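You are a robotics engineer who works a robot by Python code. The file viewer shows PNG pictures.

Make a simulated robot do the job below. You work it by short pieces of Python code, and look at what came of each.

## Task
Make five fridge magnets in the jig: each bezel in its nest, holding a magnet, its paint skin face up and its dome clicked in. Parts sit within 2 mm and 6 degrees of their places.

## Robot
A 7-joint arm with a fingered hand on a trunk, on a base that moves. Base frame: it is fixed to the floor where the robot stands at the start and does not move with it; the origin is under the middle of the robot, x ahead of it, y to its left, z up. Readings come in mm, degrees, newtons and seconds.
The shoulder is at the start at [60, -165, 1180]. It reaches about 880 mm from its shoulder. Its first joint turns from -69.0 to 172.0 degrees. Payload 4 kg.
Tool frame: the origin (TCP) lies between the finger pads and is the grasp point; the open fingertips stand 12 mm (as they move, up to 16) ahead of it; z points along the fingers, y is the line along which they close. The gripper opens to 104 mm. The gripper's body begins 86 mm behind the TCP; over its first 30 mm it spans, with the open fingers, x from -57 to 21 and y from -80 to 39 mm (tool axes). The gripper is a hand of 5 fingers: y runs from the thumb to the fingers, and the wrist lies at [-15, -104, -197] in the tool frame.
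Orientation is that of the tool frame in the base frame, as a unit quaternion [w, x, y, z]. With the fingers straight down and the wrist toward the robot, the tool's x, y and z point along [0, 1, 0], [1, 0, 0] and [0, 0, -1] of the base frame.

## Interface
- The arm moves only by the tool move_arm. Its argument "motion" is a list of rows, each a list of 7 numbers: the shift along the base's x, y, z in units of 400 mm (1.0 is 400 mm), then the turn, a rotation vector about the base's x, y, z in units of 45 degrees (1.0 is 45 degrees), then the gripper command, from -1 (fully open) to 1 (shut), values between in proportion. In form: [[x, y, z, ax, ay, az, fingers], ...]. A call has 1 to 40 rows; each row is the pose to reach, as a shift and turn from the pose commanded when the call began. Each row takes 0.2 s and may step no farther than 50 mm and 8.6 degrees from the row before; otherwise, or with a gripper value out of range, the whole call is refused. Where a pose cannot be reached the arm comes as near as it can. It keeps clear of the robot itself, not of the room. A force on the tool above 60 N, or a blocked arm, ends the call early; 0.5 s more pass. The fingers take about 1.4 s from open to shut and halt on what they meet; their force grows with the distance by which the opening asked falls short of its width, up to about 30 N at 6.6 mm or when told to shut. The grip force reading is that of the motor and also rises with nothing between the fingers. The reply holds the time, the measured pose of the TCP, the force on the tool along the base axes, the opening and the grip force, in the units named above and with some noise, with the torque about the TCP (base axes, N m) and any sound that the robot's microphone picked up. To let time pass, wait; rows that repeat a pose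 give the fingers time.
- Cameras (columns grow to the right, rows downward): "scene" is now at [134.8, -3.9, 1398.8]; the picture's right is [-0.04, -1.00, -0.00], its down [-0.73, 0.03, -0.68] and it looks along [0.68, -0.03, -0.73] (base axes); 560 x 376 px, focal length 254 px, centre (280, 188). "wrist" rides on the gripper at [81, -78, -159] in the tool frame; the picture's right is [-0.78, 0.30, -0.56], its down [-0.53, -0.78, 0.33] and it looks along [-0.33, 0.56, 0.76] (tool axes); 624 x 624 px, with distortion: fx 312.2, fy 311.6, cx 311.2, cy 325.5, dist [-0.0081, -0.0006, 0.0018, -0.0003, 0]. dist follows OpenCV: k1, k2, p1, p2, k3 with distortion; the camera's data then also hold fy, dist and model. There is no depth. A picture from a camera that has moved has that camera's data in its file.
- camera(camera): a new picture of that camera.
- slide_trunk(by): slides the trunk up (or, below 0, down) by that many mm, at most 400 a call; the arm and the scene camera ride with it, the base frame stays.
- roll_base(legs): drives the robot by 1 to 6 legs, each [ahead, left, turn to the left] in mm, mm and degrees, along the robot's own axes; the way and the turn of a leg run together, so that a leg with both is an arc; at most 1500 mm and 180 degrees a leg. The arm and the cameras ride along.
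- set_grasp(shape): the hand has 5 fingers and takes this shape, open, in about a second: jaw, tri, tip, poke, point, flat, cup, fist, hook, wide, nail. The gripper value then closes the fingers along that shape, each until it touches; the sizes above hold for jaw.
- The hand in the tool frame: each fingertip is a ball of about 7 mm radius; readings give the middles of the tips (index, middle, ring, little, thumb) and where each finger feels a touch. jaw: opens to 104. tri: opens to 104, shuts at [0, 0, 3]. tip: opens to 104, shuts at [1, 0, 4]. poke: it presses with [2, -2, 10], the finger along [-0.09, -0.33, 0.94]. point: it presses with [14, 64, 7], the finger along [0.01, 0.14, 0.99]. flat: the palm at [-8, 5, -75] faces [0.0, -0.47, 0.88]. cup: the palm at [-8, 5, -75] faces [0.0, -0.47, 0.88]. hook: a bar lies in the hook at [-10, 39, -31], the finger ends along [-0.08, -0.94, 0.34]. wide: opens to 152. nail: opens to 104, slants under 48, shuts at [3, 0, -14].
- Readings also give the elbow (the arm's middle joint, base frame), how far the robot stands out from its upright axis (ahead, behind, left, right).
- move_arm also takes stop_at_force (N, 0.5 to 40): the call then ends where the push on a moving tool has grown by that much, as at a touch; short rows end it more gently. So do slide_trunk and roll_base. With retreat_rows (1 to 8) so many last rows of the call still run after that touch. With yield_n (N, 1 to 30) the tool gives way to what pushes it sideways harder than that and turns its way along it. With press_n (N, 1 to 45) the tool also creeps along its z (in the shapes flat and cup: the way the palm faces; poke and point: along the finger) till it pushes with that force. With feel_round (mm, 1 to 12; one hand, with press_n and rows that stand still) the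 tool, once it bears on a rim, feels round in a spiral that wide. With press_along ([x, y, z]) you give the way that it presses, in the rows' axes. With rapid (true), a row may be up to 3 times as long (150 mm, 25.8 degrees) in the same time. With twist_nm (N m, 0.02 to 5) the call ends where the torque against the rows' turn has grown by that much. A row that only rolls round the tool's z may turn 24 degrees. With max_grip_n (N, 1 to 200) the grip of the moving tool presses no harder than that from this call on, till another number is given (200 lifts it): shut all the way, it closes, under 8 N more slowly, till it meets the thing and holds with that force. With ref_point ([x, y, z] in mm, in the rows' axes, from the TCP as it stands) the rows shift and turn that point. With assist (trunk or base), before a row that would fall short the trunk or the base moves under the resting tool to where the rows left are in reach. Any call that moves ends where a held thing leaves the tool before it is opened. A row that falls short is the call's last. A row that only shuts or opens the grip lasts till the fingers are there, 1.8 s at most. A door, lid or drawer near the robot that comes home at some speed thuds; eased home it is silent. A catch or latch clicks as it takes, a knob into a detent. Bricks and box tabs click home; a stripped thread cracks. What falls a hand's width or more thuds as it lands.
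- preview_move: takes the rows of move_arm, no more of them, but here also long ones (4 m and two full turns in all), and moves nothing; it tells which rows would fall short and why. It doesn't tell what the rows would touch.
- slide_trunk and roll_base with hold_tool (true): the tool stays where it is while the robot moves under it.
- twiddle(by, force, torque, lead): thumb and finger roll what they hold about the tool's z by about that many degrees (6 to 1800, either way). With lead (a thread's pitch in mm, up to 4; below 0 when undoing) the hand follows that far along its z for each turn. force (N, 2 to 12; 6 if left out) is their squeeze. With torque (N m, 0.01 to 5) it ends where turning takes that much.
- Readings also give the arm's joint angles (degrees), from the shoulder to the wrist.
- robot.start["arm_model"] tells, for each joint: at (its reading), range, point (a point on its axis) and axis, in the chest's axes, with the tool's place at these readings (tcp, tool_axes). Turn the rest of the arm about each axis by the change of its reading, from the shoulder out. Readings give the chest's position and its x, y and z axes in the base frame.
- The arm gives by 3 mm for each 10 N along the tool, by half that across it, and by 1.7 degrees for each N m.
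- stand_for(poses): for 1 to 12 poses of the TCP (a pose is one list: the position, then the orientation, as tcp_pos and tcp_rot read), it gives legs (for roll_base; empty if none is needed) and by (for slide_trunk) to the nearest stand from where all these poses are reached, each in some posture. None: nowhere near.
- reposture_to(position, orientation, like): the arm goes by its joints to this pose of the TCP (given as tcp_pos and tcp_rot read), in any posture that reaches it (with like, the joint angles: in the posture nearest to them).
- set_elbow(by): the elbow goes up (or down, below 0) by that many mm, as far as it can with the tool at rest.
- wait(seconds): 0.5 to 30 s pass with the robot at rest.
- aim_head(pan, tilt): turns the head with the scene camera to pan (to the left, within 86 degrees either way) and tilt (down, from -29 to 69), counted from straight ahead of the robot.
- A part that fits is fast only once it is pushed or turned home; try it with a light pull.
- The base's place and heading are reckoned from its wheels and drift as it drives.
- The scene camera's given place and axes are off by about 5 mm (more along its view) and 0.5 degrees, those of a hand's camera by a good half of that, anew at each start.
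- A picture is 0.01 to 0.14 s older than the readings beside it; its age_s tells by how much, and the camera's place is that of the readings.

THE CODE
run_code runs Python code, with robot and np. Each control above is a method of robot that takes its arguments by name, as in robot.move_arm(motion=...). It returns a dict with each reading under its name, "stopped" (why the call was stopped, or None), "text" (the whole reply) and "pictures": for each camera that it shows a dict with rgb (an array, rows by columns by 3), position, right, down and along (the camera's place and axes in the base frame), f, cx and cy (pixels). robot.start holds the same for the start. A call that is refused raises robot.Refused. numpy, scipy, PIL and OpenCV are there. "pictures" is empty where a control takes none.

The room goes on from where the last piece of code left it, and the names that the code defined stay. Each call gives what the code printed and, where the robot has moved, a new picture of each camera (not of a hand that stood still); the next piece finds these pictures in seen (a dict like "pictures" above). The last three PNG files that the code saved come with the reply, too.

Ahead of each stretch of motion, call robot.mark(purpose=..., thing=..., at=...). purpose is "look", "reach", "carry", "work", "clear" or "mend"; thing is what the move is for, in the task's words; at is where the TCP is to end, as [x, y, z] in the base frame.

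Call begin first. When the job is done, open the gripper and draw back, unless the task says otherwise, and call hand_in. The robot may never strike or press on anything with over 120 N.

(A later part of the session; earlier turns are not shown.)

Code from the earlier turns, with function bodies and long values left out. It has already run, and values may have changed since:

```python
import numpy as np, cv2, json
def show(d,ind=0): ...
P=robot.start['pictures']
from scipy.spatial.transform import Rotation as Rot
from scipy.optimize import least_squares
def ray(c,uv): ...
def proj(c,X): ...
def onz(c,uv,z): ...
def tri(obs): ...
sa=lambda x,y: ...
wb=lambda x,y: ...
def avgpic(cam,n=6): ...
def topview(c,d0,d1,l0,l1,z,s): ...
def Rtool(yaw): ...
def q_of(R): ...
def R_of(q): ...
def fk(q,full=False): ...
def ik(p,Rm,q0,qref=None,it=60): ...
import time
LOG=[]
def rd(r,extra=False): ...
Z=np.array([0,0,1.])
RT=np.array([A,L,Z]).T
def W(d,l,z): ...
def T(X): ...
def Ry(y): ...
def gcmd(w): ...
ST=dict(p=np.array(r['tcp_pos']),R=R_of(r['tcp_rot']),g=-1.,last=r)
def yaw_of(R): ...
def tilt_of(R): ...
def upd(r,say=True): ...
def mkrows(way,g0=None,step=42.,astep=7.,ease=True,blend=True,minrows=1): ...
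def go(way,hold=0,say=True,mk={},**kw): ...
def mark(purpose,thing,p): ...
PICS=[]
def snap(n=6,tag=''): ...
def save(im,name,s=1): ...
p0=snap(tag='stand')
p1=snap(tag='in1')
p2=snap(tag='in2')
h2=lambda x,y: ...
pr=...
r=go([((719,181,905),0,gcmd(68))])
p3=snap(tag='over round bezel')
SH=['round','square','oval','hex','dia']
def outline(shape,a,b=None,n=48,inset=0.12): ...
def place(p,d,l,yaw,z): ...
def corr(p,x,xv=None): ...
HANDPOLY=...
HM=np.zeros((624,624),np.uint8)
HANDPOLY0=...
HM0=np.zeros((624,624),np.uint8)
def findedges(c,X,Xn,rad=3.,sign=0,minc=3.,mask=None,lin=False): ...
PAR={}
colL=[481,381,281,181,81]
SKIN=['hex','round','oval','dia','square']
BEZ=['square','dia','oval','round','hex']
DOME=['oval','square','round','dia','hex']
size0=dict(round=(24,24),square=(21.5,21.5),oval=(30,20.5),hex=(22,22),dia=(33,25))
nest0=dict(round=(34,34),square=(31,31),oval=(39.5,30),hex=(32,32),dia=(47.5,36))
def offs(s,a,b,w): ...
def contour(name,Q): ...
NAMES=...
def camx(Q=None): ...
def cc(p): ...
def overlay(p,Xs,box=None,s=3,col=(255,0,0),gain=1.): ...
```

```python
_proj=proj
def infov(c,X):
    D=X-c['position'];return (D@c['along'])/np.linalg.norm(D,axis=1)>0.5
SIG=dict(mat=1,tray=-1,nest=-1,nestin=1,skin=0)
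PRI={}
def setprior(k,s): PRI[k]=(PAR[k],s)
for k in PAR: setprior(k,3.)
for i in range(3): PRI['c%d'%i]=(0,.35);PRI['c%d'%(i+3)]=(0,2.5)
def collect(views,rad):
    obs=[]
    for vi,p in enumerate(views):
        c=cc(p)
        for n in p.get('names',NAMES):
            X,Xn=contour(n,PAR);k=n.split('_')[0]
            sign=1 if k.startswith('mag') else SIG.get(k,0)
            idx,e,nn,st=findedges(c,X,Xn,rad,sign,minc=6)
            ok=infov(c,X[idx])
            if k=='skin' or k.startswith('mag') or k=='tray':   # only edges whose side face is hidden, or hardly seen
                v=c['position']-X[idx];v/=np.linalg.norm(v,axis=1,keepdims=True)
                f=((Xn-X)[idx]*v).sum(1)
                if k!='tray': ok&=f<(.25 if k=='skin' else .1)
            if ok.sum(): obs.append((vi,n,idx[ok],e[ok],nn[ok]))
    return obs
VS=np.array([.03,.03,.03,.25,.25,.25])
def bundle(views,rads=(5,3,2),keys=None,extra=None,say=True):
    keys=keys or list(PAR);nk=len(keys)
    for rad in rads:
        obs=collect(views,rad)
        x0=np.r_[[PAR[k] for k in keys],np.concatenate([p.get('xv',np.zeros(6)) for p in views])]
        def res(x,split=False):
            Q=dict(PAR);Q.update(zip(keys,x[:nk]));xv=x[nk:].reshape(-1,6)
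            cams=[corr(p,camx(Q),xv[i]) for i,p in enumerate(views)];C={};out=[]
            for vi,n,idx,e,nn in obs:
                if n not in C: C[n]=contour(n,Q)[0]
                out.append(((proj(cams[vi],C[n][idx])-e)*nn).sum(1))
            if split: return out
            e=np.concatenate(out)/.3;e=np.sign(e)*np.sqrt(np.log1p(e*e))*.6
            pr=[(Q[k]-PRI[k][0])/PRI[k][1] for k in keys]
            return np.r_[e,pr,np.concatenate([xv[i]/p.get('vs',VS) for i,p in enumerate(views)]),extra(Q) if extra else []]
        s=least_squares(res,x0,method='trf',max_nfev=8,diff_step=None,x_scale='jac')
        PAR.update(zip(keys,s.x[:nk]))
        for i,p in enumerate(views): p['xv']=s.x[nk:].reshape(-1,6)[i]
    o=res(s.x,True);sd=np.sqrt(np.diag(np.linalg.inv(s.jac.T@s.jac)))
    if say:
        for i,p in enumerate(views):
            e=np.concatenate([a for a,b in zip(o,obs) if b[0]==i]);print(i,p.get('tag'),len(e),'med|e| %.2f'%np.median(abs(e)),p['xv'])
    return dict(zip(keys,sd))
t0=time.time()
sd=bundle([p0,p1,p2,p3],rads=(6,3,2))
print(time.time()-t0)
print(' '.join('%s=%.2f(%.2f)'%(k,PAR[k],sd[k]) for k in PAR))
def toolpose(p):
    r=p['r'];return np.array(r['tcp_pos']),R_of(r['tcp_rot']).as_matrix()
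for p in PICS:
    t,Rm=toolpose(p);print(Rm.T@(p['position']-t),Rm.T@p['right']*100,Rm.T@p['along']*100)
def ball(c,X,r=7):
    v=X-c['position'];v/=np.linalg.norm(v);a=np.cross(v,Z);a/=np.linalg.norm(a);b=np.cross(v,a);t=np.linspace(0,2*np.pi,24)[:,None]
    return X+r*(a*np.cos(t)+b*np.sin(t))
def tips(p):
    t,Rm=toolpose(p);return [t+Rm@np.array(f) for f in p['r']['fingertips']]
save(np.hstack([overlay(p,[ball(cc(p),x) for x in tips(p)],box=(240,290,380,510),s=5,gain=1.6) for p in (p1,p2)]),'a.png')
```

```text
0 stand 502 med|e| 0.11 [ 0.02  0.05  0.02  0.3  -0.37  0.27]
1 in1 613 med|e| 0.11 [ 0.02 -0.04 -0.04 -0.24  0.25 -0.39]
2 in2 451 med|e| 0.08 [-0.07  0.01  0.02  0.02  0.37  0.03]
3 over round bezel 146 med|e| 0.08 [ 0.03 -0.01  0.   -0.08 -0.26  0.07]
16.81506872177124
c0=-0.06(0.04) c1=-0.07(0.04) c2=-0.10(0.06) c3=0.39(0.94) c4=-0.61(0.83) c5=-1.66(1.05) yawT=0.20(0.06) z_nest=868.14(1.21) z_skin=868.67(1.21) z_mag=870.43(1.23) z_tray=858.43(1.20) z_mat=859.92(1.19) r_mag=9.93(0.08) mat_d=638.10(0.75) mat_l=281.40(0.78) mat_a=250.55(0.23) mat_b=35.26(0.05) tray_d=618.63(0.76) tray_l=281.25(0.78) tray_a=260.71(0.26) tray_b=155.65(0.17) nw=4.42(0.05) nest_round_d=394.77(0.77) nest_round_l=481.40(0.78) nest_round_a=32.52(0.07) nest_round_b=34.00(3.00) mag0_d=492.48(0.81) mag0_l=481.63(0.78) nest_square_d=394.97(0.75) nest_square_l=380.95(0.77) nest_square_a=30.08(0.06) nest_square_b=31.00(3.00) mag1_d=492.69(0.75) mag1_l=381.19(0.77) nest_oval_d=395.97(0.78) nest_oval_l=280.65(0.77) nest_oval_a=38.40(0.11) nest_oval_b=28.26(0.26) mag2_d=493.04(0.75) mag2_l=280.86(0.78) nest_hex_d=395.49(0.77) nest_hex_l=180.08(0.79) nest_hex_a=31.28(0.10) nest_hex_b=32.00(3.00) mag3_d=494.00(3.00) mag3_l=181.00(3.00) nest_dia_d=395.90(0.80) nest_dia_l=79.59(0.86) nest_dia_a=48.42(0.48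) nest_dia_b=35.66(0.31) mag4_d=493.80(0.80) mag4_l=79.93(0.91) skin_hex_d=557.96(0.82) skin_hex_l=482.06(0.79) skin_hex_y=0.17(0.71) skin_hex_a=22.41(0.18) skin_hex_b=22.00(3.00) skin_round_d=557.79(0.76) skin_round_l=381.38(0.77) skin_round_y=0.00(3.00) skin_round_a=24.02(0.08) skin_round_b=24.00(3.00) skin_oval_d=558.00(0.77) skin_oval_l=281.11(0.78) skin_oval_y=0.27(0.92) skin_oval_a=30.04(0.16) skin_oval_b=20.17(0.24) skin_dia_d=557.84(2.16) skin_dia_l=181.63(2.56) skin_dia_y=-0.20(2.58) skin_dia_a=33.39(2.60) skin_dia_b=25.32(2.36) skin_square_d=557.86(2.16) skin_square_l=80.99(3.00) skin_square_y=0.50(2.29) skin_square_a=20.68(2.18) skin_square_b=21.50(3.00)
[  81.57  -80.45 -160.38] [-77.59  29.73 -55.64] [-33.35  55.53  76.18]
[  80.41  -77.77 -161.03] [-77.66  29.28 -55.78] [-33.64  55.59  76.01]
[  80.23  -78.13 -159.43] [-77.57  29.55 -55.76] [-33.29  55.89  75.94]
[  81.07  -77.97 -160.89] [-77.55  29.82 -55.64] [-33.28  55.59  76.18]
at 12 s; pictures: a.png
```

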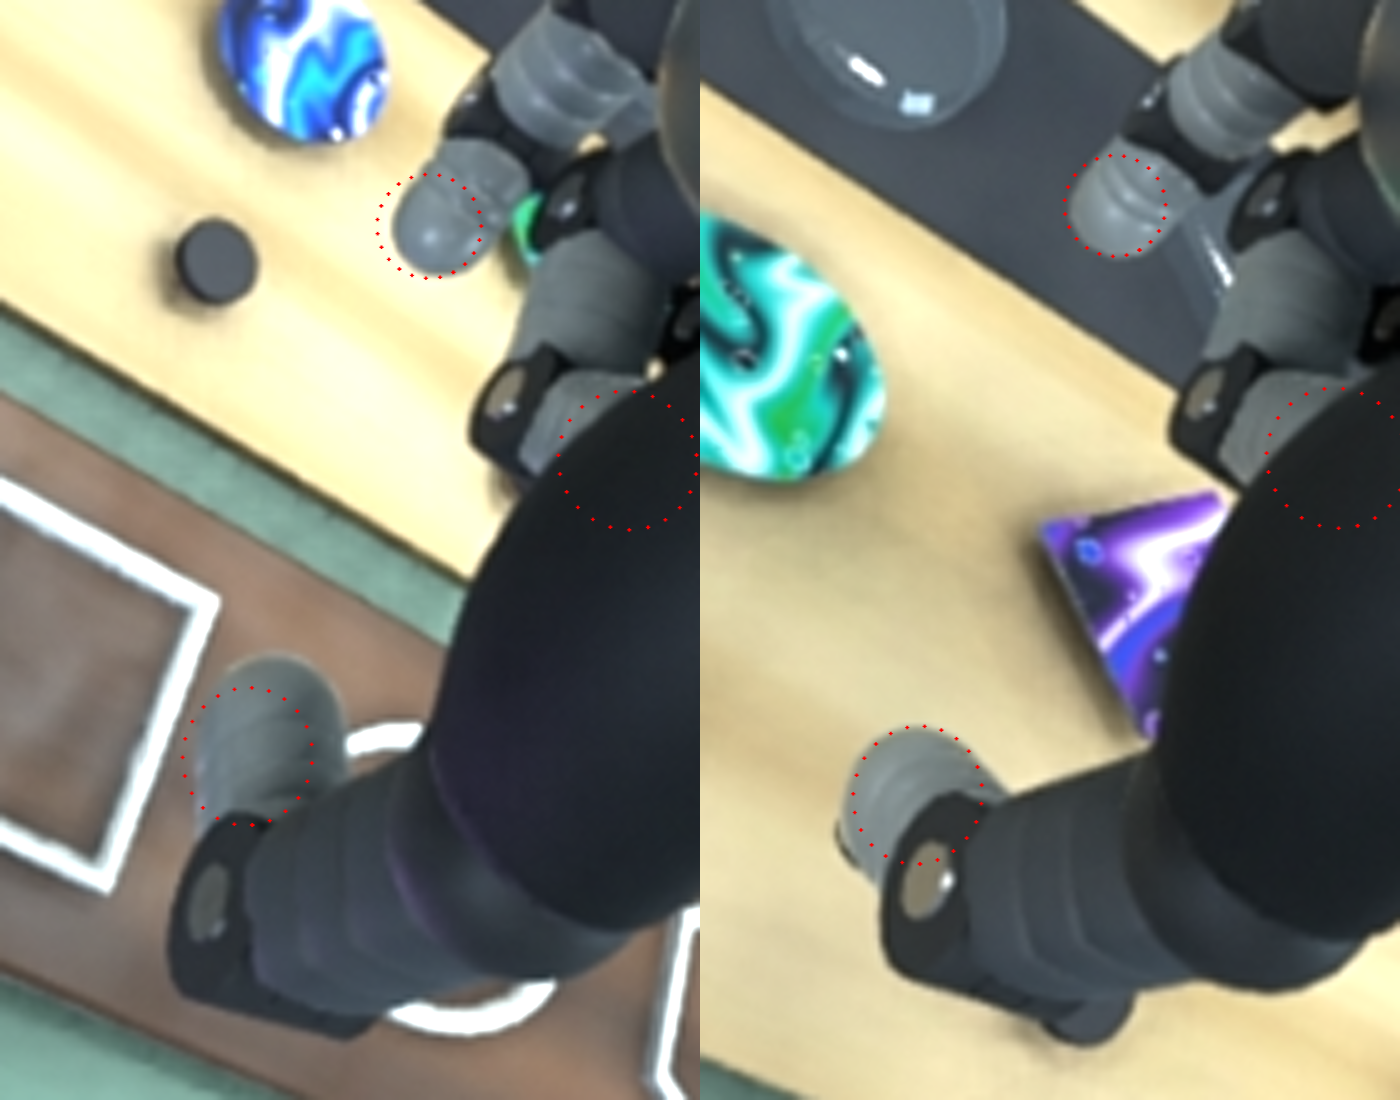

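```python
print(LOG[-1].keys(),LOG[-1]['pictures'].keys())
def rel(p,r):
    t=np.array(r['tcp_pos']);Rm=R_of(r['tcp_rot']).as_matrix();return np.r_[Rm.T@(p['position']-t),Rm.T@p['right']*100,Rm.T@p['along']*100]
print('start',rel(P['wrist'],robot.start))
for r_ in LOG:
    if 'wrist' in r_['pictures']: print(r_['time'],rel(r_['pictures']['wrist'],r_),r_['pictures']['wrist']['position'])
for p in PICS: print(p['position'],p['sdpos'],p['age_s'])
print(seen['wrist']['position'])
r=upd(robot.wait(seconds=.5));q=robot.camera(camera='wrist')['pictures']['wrist'];print(rel(q,r),q['position'],r['joint angles'],r['chest position'])
```

```text
dict_keys(['stopped', 'text', 'time', 'tcp_pos', 'tcp_rot', 'wrist_force', 'moment', 'width', 'gripper_force', 'shape', 'fingertips', 'joint angles', 'elbow', "joints allow a turn about the tool's z of", 'trunk travel left (down, up)', 'robot x, y, heading', 'stands out', 'chest position', 'chest axes', 'head pan, tilt', 'pictures']) dict_keys([])
start [  81.36  -80.56 -160.84  -77.46   29.56  -55.9   -33.6    55.66   75.99]
[ 443.3  456.3 1315.2] [0. 0. 0.] 0.028
[ 497.1  298.9 1160.2] [0. 0. 0.] 0.039
[ 552.8  113.  1104.2] [0. 0. 0.] 0.037
[ 690.6  -37.7 1067. ] [0. 0. 0.] 0.05
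[ 690.6  -37.7 1067. ]
t 12.6 stop: None | tcp [718.1  178.95 906.3 ] yaw -0.43 tilt [ 0.07 -0.32] F [-0.4   0.14  0.  ] w 66.5 g 0.0 tips [0.6, 41.1, 0.2] [-0.2, -40.5, -0.7]
   >> mean force: [0.21, 0.24, -0.45]
[  80.89  -78.18 -160.85  -77.6    29.76  -55.6   -33.2    55.7    76.13] [ 690.6  -37.4 1066.6] [89.6, 32.4, -122.5, 65.6, 69.6, -31.7, 54.5] [171.0, 343.2, 1272.6]
at 13 s; pictures: scene, wrist
```

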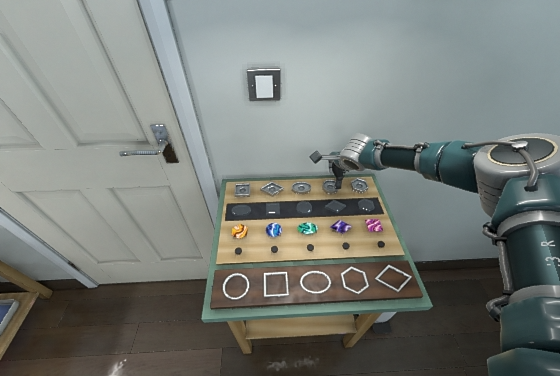

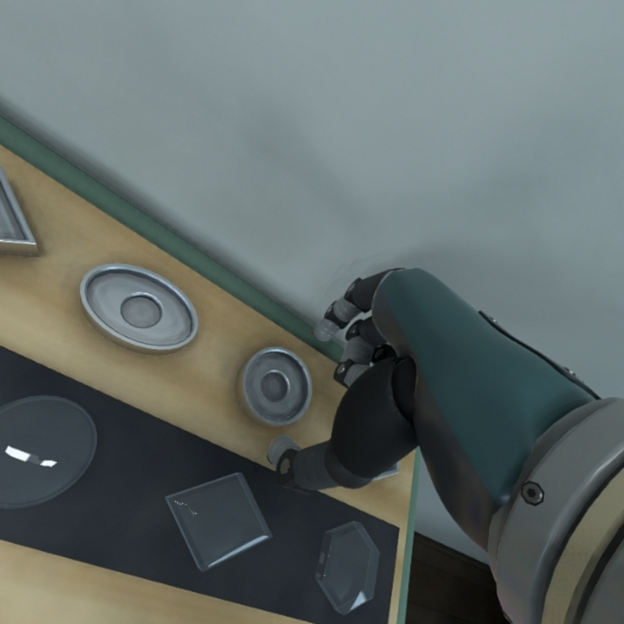

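```python
p3b=snap(12,'over round bezel b')
def crop(p,box,s,gain=1.): return overlay(p,[],box,s,gain=gain)
save(crop(p3b,(60,240,340,450),5,1.3),'a.png')
save(crop(p3b,(0,380,400,624),3.5,2.),'b.png')
```

```text
at 13 s; pictures: a.png, b.png
```

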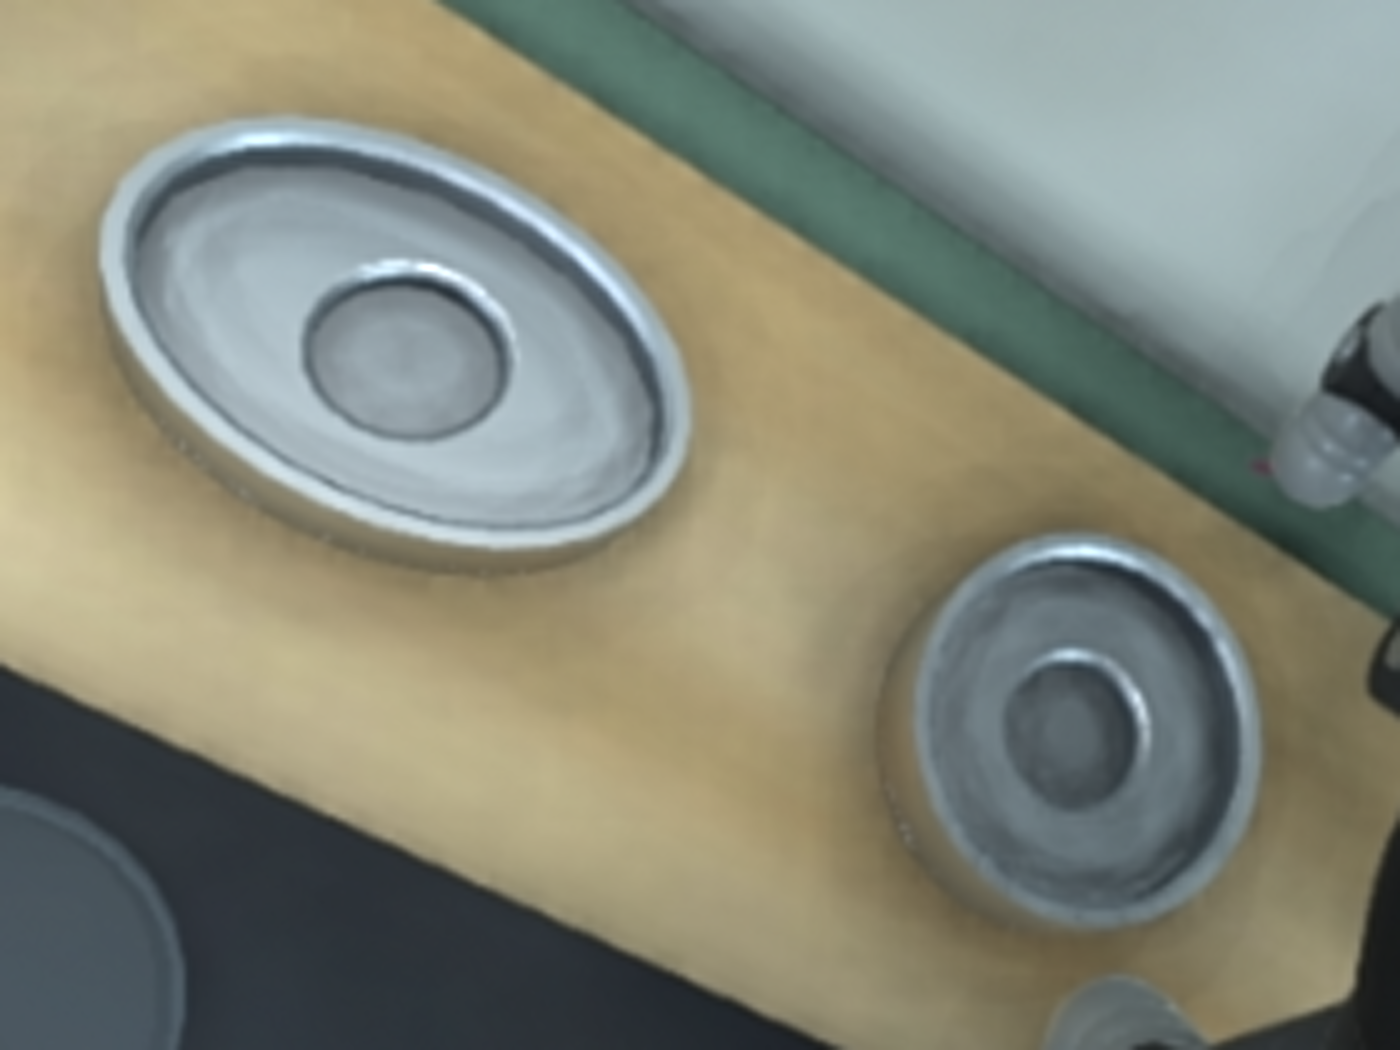

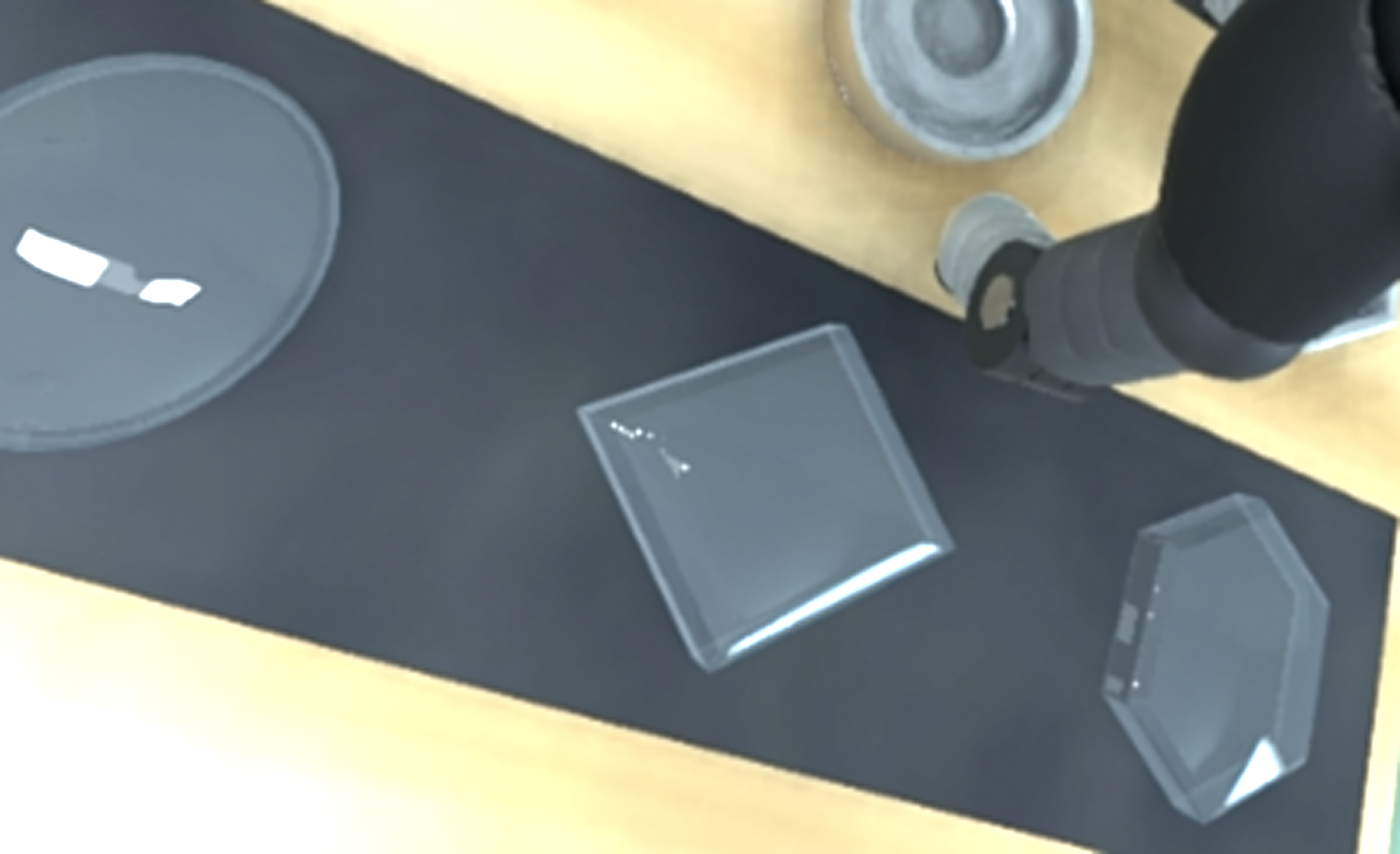

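```python
bez0=dict(round=(27.3,27.3),square=(24.6,24.6),oval=(33.3,23.3),hex=(25.8,25.8),dia=(39.5,29))
dome0=dict(round=(24.5,24.5),square=(21.7,21.7),oval=(30.5,20.5),hex=(23,23),dia=(34,25.5))
new=dict(z_bez=872.,h_dome=6.)
for i,s in enumerate(BEZ): new.update({'bez_%s_d'%s:723.,'bez_%s_l'%s:colL[i]+.7,'bez_%s_y'%s:0.2,'bez_%s_a'%s:bez0[s][0],'bez_%s_b'%s:bez0[s][1]})
for i,s in enumerate(DOME): new.update({'dome_%s_d'%s:638.,'dome_%s_l'%s:colL[i]+.5,'dome_%s_y'%s:0.2,'dome_%s_a'%s:dome0[s][0],'dome_%s_b'%s:dome0[s][1]})
PAR.update(new)
for k in new: setprior(k,3.)
_contour=contour
def contour(name,Q):
    k=name.split('_')
    if k[0] in('bez','dome','domeb'):
        s=k[1];b=('bez_' if k[0]=='bez' else 'dome_')+s
        z=Q['z_bez'] if k[0]=='bez' else Q['z_mat']+(Q['h_dome'] if k[0]=='dome' else 0)
        p,nn=outline(s,Q[b+'_a'],Q[b+'_b'],48)
        return place(p,Q[b+'_d'],Q[b+'_l'],Q[b+'_y'],z),place(p+nn,Q[b+'_d'],Q[b+'_l'],Q[b+'_y'],z)
    return _contour(name,Q)
NAMES+=['bez_'+s for s in SH]+['dome_'+s for s in SH]+['domeb_'+s for s in SH]
def chroma(c):
    c=dict(c);im=c['rgb'];v=(im[...,2]-im[...,0])/(im.sum(2)+30)*400;c['rgb']=np.dstack([v,v,v]);return c
def edges_for(c,n,X,Xn,rad):
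    k=n.split('_')[0]
    if k=='bez': idx,e,nn,st=findedges(chroma(c),X,Xn,rad,-1,minc=3)
    elif k in('dome','domeb'): idx,e,nn,st=findedges(c,X,Xn,min(rad,2.5),-1,minc=2)
    else: idx,e,nn,st=findedges(c,X,Xn,rad,1 if k.startswith('mag') else SIG.get(k,0),minc=6)
    ok=infov(c,X[idx])
    v=c['position']-X[idx];v/=np.linalg.norm(v,axis=1,keepdims=True);f=((Xn-X)[idx]*v).sum(1)
    if k=='skin': ok&=f<.25
    if k.startswith('mag'): ok&=f<.1
    if k=='dome': ok&=f<-.05
    if k=='domeb': ok&=f>.05
    return idx[ok],e[ok],nn[ok]
def collect(views,rad):
    obs=[]
    for vi,p in enumerate(views):
        c=cc(p)
        for n in p.get('names',NAMES):
            X,Xn=contour(n,PAR)
            if not infov(c,X).any(): continue
            idx,e,nn=edges_for(c,n,X,Xn,rad)
            if len(idx): obs.append((vi,n,idx,e,nn))
    return obs
p3b['xv']=p3['xv'].copy()
p0['names']=[n for n in NAMES if not n.startswith('dome')]
sd=bundle([p0,p1,p2,p3b],rads=(4,2.5,2))
def pp(pre): print(' '.join('%s=%.2f(%.2f)'%(k,PAR[k],sd.get(k,0)) for k in PAR if k.startswith(pre)))
pp(('c','z_','h_','yaw','nw'))
for s in SH: pp('bez_'+s)
for s in SH: pp('dome_'+s)
save(overlay(p3b,[contour(n,PAR)[0] for n in NAMES if n[:3] in('bez','dom')],(0,220,420,624),3,gain=1.5),'a.png')
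save(overlay(p2,[contour(n,PAR)[0] for n in NAMES if n[:3] in('bez','dom')],(0,50,380,340),3.5,gain=1.5),'b.png')
```

```text
0 stand 584 med|e| 0.11 [ 0.01  0.06  0.02  0.38 -0.31  0.35]
1 in1 820 med|e| 0.14 [ 0.03 -0.04 -0.05 -0.29  0.26 -0.44]
2 in2 743 med|e| 0.10 [-0.05 -0.02  0.02 -0.11  0.15 -0.19]
3 over round bezel b 362 med|e| 0.09 [ 0.01 -0.    0.01  0.02 -0.1   0.27]
c0=-0.04(0.04) c1=-0.12(0.04) c2=-0.19(0.05) c3=0.56(0.82) c4=-0.24(0.71) c5=-1.08(0.95) yawT=0.30(0.05) z_nest=867.94(1.13) z_skin=868.40(1.13) z_mag=870.22(1.15) z_tray=858.33(1.11) z_mat=859.82(1.11) nw=4.41(0.05) z_bez=873.30(1.12) h_dome=9.11(0.21)
bez_round_d=724.15(0.63) bez_round_l=181.65(0.64) bez_round_y=0.20(3.00) bez_round_a=28.03(0.08) bez_round_b=27.30(3.00)
bez_square_d=721.47(0.69) bez_square_l=482.47(0.64) bez_square_y=0.13(0.38) bez_square_a=25.34(0.08) bez_square_b=24.60(3.00)
bez_oval_d=723.46(0.62) bez_oval_l=282.15(0.62) bez_oval_y=0.20(0.37) bez_oval_a=34.04(0.09) bez_oval_b=24.08(0.09)
bez_hex_d=723.00(3.00) bez_hex_l=81.70(3.00) bez_hex_y=0.20(3.00) bez_hex_a=25.80(3.00) bez_hex_b=25.80(3.00)
bez_dia_d=722.21(0.63) bez_dia_l=382.04(0.64) bez_dia_y=-0.10(0.29) bez_dia_a=41.34(0.27) bez_dia_b=30.13(0.22)
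dome_round_d=638.13(0.61) dome_round_l=281.79(0.62) dome_round_y=0.19(3.00) dome_round_a=24.11(0.07) dome_round_b=24.50(3.00)
dome_square_d=637.82(0.62) dome_square_l=381.82(0.62) dome_square_y=0.29(0.37) dome_square_a=21.57(0.08) dome_square_b=21.70(3.00)
dome_oval_d=637.53(0.63) dome_oval_l=482.19(0.63) dome_oval_y=0.62(0.53) dome_oval_a=29.99(0.12) dome_oval_b=20.07(0.15)
dome_hex_d=638.96(0.63) dome_hex_l=80.48(0.68) dome_hex_y=0.32(0.50) dome_hex_a=22.65(0.10) dome_hex_b=23.00(3.00)
dome_dia_d=639.00(0.62) dome_dia_l=181.98(0.64) dome_dia_y=0.54(0.30) dome_dia_a=33.86(0.24) dome_dia_b=25.13(0.16)
at 13 s; pictures: a.png, b.png
```

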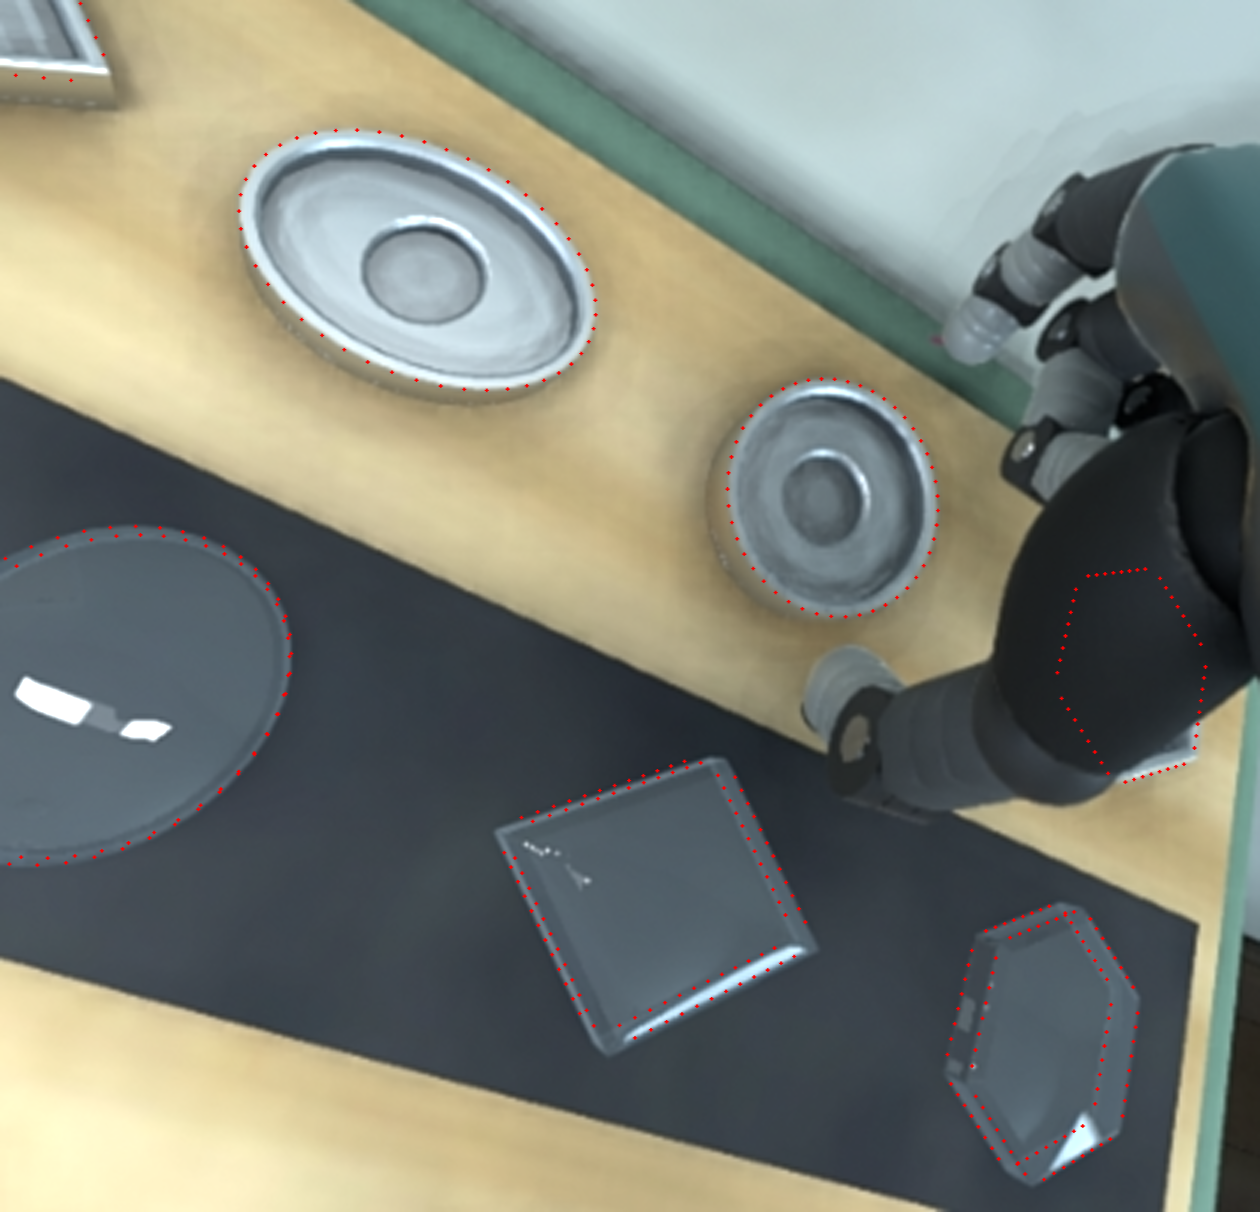

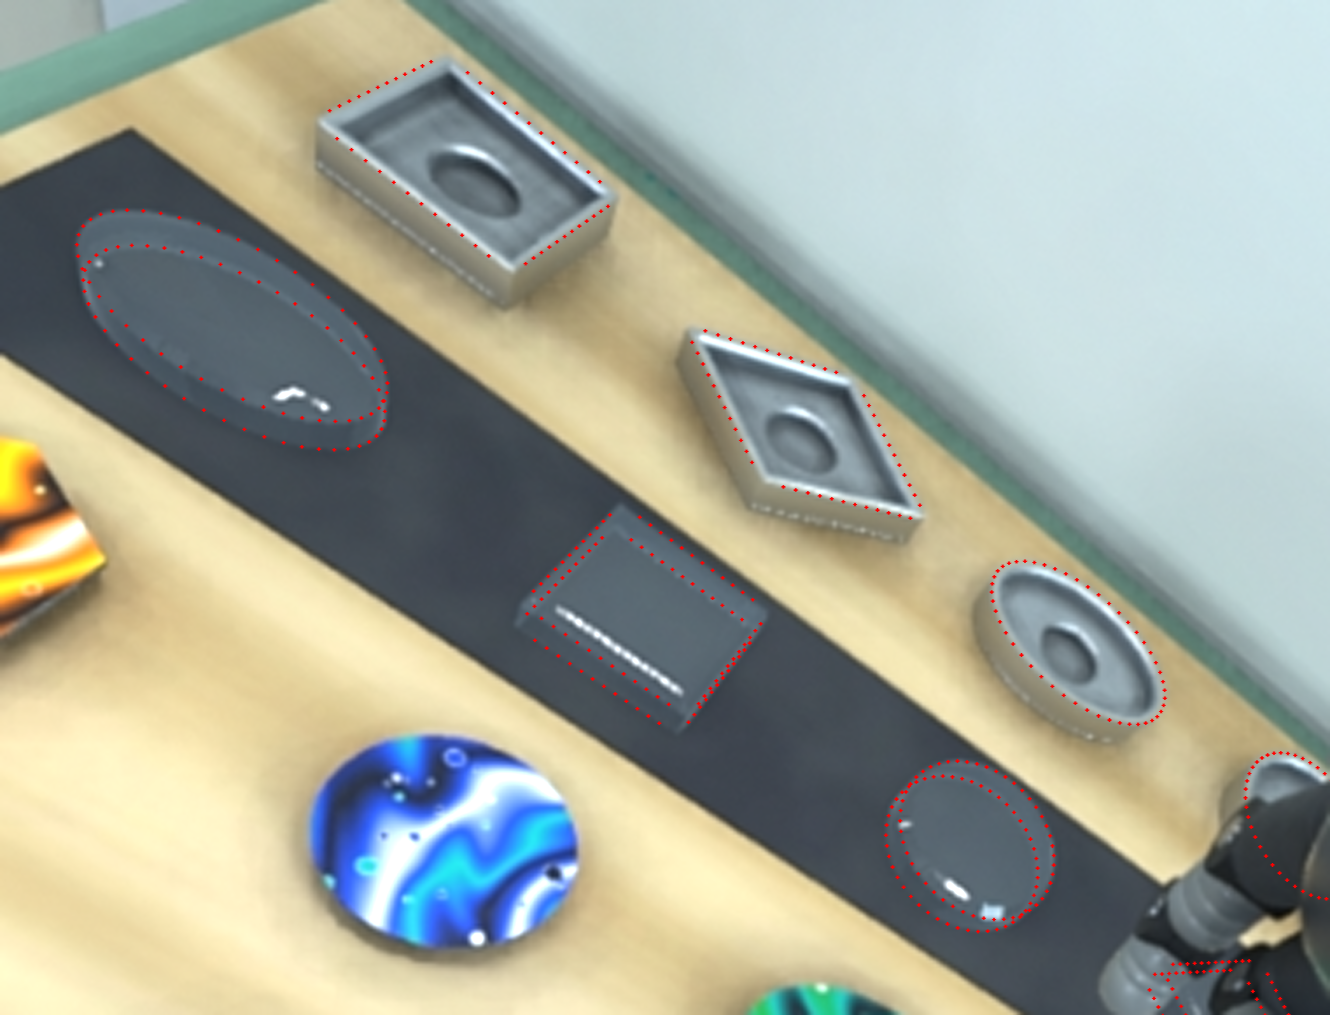

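```python
import copy
keepPAR=dict(PAR)
rl=np.mean([rel(p,p['r']) for p in (p0,p1,p2,p3b)],0);print(rl)
def fromtcp(p):
    q={k:v for k,v in p.items() if k!='xv'};t,Rm=toolpose(p)
    q['position']=t+Rm@rl[:3];q['right']=Rm@rl[3:6]/100;q['along']=Rm@rl[6:9]/100;q['down']=np.cross(q['along'],q['right']);return q
alt=[fromtcp(p) for p in (p0,p1,p2,p3b)]
for q in alt: q['vs']=np.array([.2,.2,.2,1,1,1])
_=bundle(alt,rads=(4,2));print(camx())
PAR.update(keepPAR)
alt=[dict(p) for p in (p0,p1,p2,p3b)]
for q in alt: q['vs']=np.array([.2,.2,.2,1,1,1])
_=bundle(alt,rads=(2,));print(camx())
PAR.update(keepPAR)
for p in (p0,p1,p2,p3b):
    r_=p['r'];t,Rm=fk(np.array(r_['joint angles']));Cx=np.array(r_['chest axes']).T
    for Cm in (Cx,Cx.T):
        tt=Cm@t+r_['chest position']
        if np.linalg.norm(tt-r_['tcp_pos'])<30: print('fk-tcp',T(tt-r_['tcp_pos']))
```

```text
[  80.78  -78.63 -160.42  -77.6    29.58  -55.7   -33.37   55.68   76.07]
0 stand 583 med|e| 0.10 [-0.11 -0.01 -0.05 -0.31 -0.46 -0.06]
1 in1 819 med|e| 0.13 [ 0.01  0.08  0.08  0.73 -0.06 -0.21]
2 in2 743 med|e| 0.09 [ 0.02 -0.02 -0.01  0.03  0.18  0.44]
3 over round bezel b 321 med|e| 0.09 [ 0.02 -0.11 -0.06 -0.3   0.18 -0.15]
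[-0.16 -0.17 -0.13  0.94 -0.98  0.17]
0 stand 584 med|e| 0.10 [-0.01  0.11 -0.01  0.36 -1.1   0.78]
1 in1 818 med|e| 0.14 [ 0.07 -0.04 -0.08 -0.04  0.41 -0.66]
2 in2 743 med|e| 0.09 [-0.09 -0.07  0.02  0.1   0.08 -0.52]
3 over round bezel b 362 med|e| 0.10 [-0.01 -0.05  0.02 -0.29  0.5   0.34]
[-0.14 -0.17 -0.17  0.82 -0.72 -0.39]
fk-tcp [-2.62  0.64  1.43]
fk-tcp [-0.71 -0.76  1.78]
fk-tcp [-1.43  0.08  1.73]
fk-tcp [0.68 1.88 1.22]
at 13 s; pictures: none, as the robot has not moved
```

```python
def blendpose(p):
    if 'raw' in p: return p
    p['raw']={k:p[k].copy() for k in('position','right','down','along')}
    q=fromtcp(p)
    for k in p['raw']: p[k]=(p[k]+q[k])/2
    p['vs']=np.array([.1,.1,.1,.6,.6,.6]);p['xv']=np.zeros(6);return p
for p in PICS: blendpose(p)
VIEWS=[p0,p1,p2,p3b]
sd=bundle(VIEWS,rads=(3,2));pp(('c','z_','h_','yaw','nw','bez_round'))
def mount():
    b=dict(position=rl[:3],right=rl[3:6]/100,along=rl[6:9]/100);b['down']=np.cross(b['along'],b['right'])
    c=corr(b,camx());return c['position'],np.array([c['right'],c['down'],c['along']]).T
def vtool(p):
    c=cc(p);m,Mc=mount();Rm=np.array([c['right'],c['down'],c['along']]).T@Mc.T
    return c['position']-Rm@m,Rm
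def locate(p,names=None,rads=(5,3,2),say=True):
    p.setdefault('xv',np.zeros(6))
    for rad in rads:
        q=dict(p);q['names']=names or p.get('names',NAMES)
        obs=collect([q],rad);C=[contour(n,PAR)[0][idx] for _,n,idx,_,_ in obs]
        X=np.vstack(C);E=np.vstack([o[3] for o in obs]);N=np.vstack([o[4] for o in obs])
        def res(x):
            e=((proj(corr(p,camx(),x),X)-E)*N).sum(1)/.3
            return np.r_[np.sign(e)*np.sqrt(np.log1p(e*e))*.6,x/p['vs']]
        p['xv']=least_squares(res,p['xv']).x
    e=((proj(cc(p),X)-E)*N).sum(1);t,Rm=vtool(p);R_=Rot.from_matrix(Rm)
    if say: print('seen tool',T(t),'yaw %.2f'%yaw_of(R_),'tilt',tilt_of(R_),'n',len(e),'med %.2f'%np.median(abs(e)),'xv',p['xv'])
    return t,Rm
def snap(n=6,tag=''):
    p=avgpic('wrist',n);p['tag']=tag;p['r']=ST['last'];blendpose(p);p['names']=list(NAMES);PICS.append(p);return p
def tips(p):
    t,Rm=vtool(p);return [t+Rm@np.array(f) for f in p['r']['fingertips']]
locate(p3b)
mark('reach','round bezel',(PAR['bez_round_d'],PAR['bez_round_l'],873))
r=upd(robot.set_grasp(shape='tip'));ST['g']=-1;print(r['fingertips'])
r=go([((PAR['bez_round_d'],PAR['bez_round_l'],890),0,gcmd(70))],hold=2,mk=dict(minrows=3));print(r['fingertips'])
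p4=snap(8,'above round bezel');locate(p4)
save(overlay(p4,[ball(cc(p4),x) for x in tips(p4)[::4]]+[contour('bez_round',PAR)[0]],box=(200,280,400,510),s=5,gain=1.5),'a.png')
```

```text
0 stand 584 med|e| 0.10 [-0.04  0.04 -0.01  0.12 -0.52  0.23]
1 in1 822 med|e| 0.14 [ 0.05  0.03  0.01  0.27  0.22 -0.4 ]
2 in2 743 med|e| 0.09 [-0.04 -0.03  0.   -0.03  0.05 -0.  ]
3 over round bezel b 365 med|e| 0.11 [ 0.01 -0.05 -0.01 -0.31  0.21  0.16]
c0=-0.14(0.08) c1=-0.18(0.07) c2=-0.15(0.09) c3=0.87(0.88) c4=-0.66(0.79) c5=-0.33(1.03) yawT=0.23(0.09) z_nest=868.37(1.14) z_skin=868.35(1.14) z_mag=870.35(1.16) z_tray=858.33(1.12) z_mat=859.80(1.11) nw=4.38(0.05) z_bez=873.02(1.12) h_dome=9.03(0.22) bez_round_d=723.57(0.67) bez_round_l=181.68(0.70) bez_round_y=0.20(3.00) bez_round_a=27.94(0.09) bez_round_b=27.30(3.00)
seen tool [718.16 179.38 906.  ] yaw -0.35 tilt [ 0.03 -0.25] n 364 med 0.10 xv [ 0.01 -0.06 -0.01 -0.3   0.21  0.15]
t 13.5 stop: None | tcp [718.19 178.99 906.4 ] yaw -0.43 tilt [ 0.07 -0.32] F [ 0.31  0.04 -0.4 ] w 104.0 g 0.0 tips [0.1, 58.9, 2.1] [1.3, -58.8, 1.6]
[[0.1, 58.9, 2.1], [-9.1, -4.1, -46.9], [-25.1, -6.5, -56.8], [-36.7, -7.7, -62.0], [1.3, -58.8, 1.6]]
t 15.4 stop: None | tcp [725.24 183.98 890.7 ] yaw -0.02 tilt [-0.03 -0.25] F [-0.24 -0.89 -0.1 ] w 72.1 g 0.1 tips [-0.2, 42.4, 3.5] [-0.4, -43.1, 4.0]
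   >> mean force: [0.07, -0.11, -0.09]
   >> joints allow a turn about the tool's z of: [80.0, 0.0]
[[-0.2, 42.4, 3.5], [-9.1, -4.1, -46.9], [-25.1, -6.9, -55.1], [-36.7, -7.7, -62.0], [-0.4, -43.1, 4.0]]
seen tool [724.42 182.63 889.45] yaw 0.12 tilt [-0.04 -0.23] n 323 med 0.13 xv [ 0.07 -0.03 -0.06  0.2   1.52  0.32]
at 15 s; pictures: scene, wrist, a.png
```

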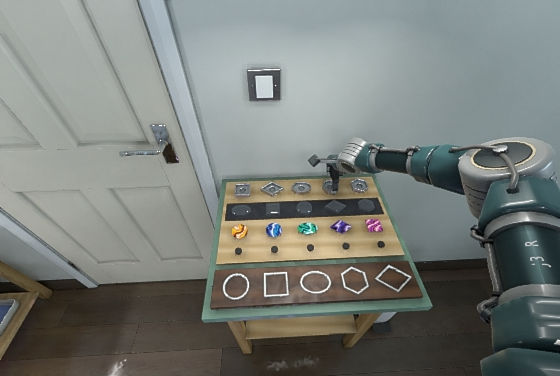

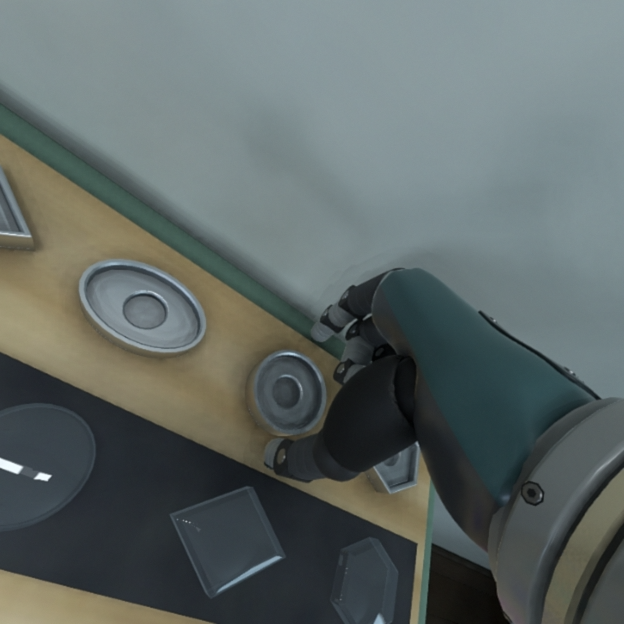

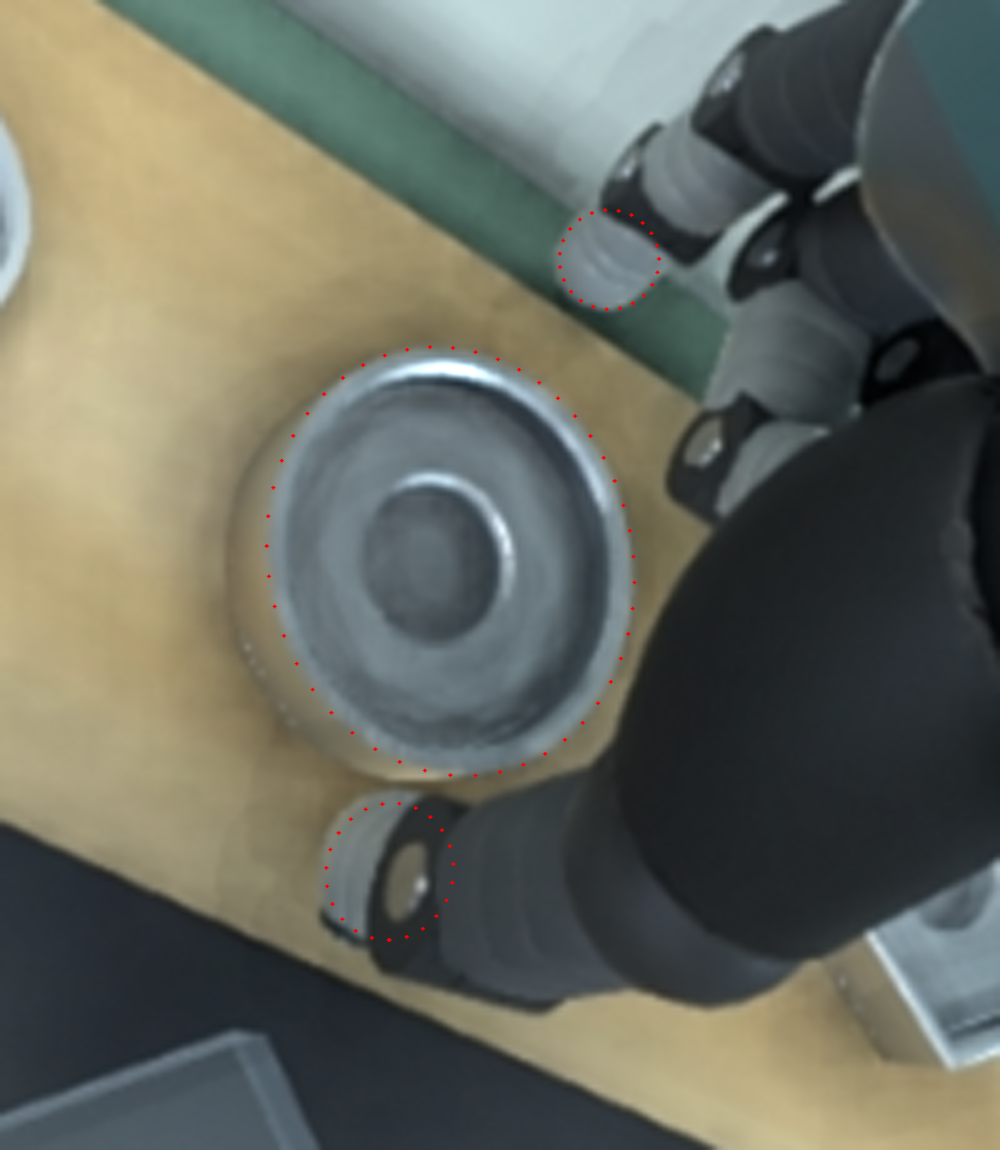

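```python
for uv in [(231,596),(62,787),(938,1161)]: print(T(onz(cc(p1),h2(*uv),863)[0]))
new=dict(jig_d=396.,jig_l=280.5,jig_a=260.,jig_b=48.,z_jig=863.)
PAR.update(new)
for k in new: setprior(k,4.)
SIG['jig']=1;NAMES.append('jig')
for p in (p0,p1,p2): p['names']=list(p.get('names',NAMES))+['jig']
_ef=edges_for
def edges_for(c,n,X,Xn,rad):
    idx,e,nn=_ef(c,n,X,Xn,rad)
    if n=='jig':
        v=c['position']-X[idx];v/=np.linalg.norm(v,axis=1,keepdims=True);ok=((Xn-X)[idx]*v).sum(1)<0.02
        return idx[ok],e[ok],nn[ok]
    return idx,e,nn
VIEWS=[p0,p1,p2,p3b,p4]
sd=bundle(VIEWS,rads=(4,2));pp(('c','z_','h_','yaw','nw','bez_round','jig','bez_hex'))
save(overlay(p1,[contour('jig',PAR)[0]],(20,280,320,500),4,gain=1.5),'a.png')
save(overlay(p2,[contour('jig',PAR)[0]],(0,480,420,624),3.3,gain=1.5),'b.png')
print(robot.preview_move(motion=mkrows([((723,182,900),37,None)]))['text'])
```

```text
[441.62 539.46 863.  ]
[347.25 539.35 863.  ]
[349.3   22.19 863.  ]
0 stand 608 med|e| 0.10 [-0.06  0.05 -0.01  0.11 -0.4   0.18]
1 in1 1008 med|e| 0.11 [ 0.02  0.03  0.01  0.31  0.02 -0.46]
2 in2 753 med|e| 0.09 [-0.06 -0.02  0.03 -0.06 -0.3  -0.02]
3 over round bezel b 366 med|e| 0.10 [ 0.01 -0.06 -0.01 -0.39 -0.32  0.07]
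4 above round bezel 325 med|e| 0.10 [ 0.07 -0.02 -0.05  0.08  0.99  0.21]
c0=-0.07(0.07) c1=-0.19(0.06) c2=-0.23(0.08) c3=0.90(0.83) c4=-0.15(0.74) c5=-0.27(0.98) yawT=0.30(0.08) z_nest=868.30(1.10) z_skin=868.36(1.10) z_mag=870.34(1.12) z_tray=858.28(1.08) z_mat=859.71(1.08) nw=4.39(0.05) z_bez=873.04(1.09) h_dome=9.09(0.20) bez_round_d=723.77(0.64) bez_round_l=181.88(0.65) bez_round_y=0.20(3.00) bez_round_a=27.89(0.07) bez_round_b=27.30(3.00) bez_hex_d=723.71(0.95) bez_hex_l=82.15(0.80) bez_hex_y=0.61(0.88) bez_hex_a=26.59(0.63) bez_hex_b=25.80(3.00) jig_d=395.76(2.86) jig_l=281.18(1.08) jig_a=259.07(1.25) jig_b=47.76(2.86) z_jig=863.70(1.82)
every row is in reach
fingertips at the last pose, as now bent (base frame): [[771.0, -137.0, 896.0], [728.0, -155.0, 947.0], [728.0, -172.0, 954.0], [730.0, -184.0, 961.0], [688.0, -154.0, 897.0]]
at 15 s; pictures: scene, wrist, a.png, b.png
```

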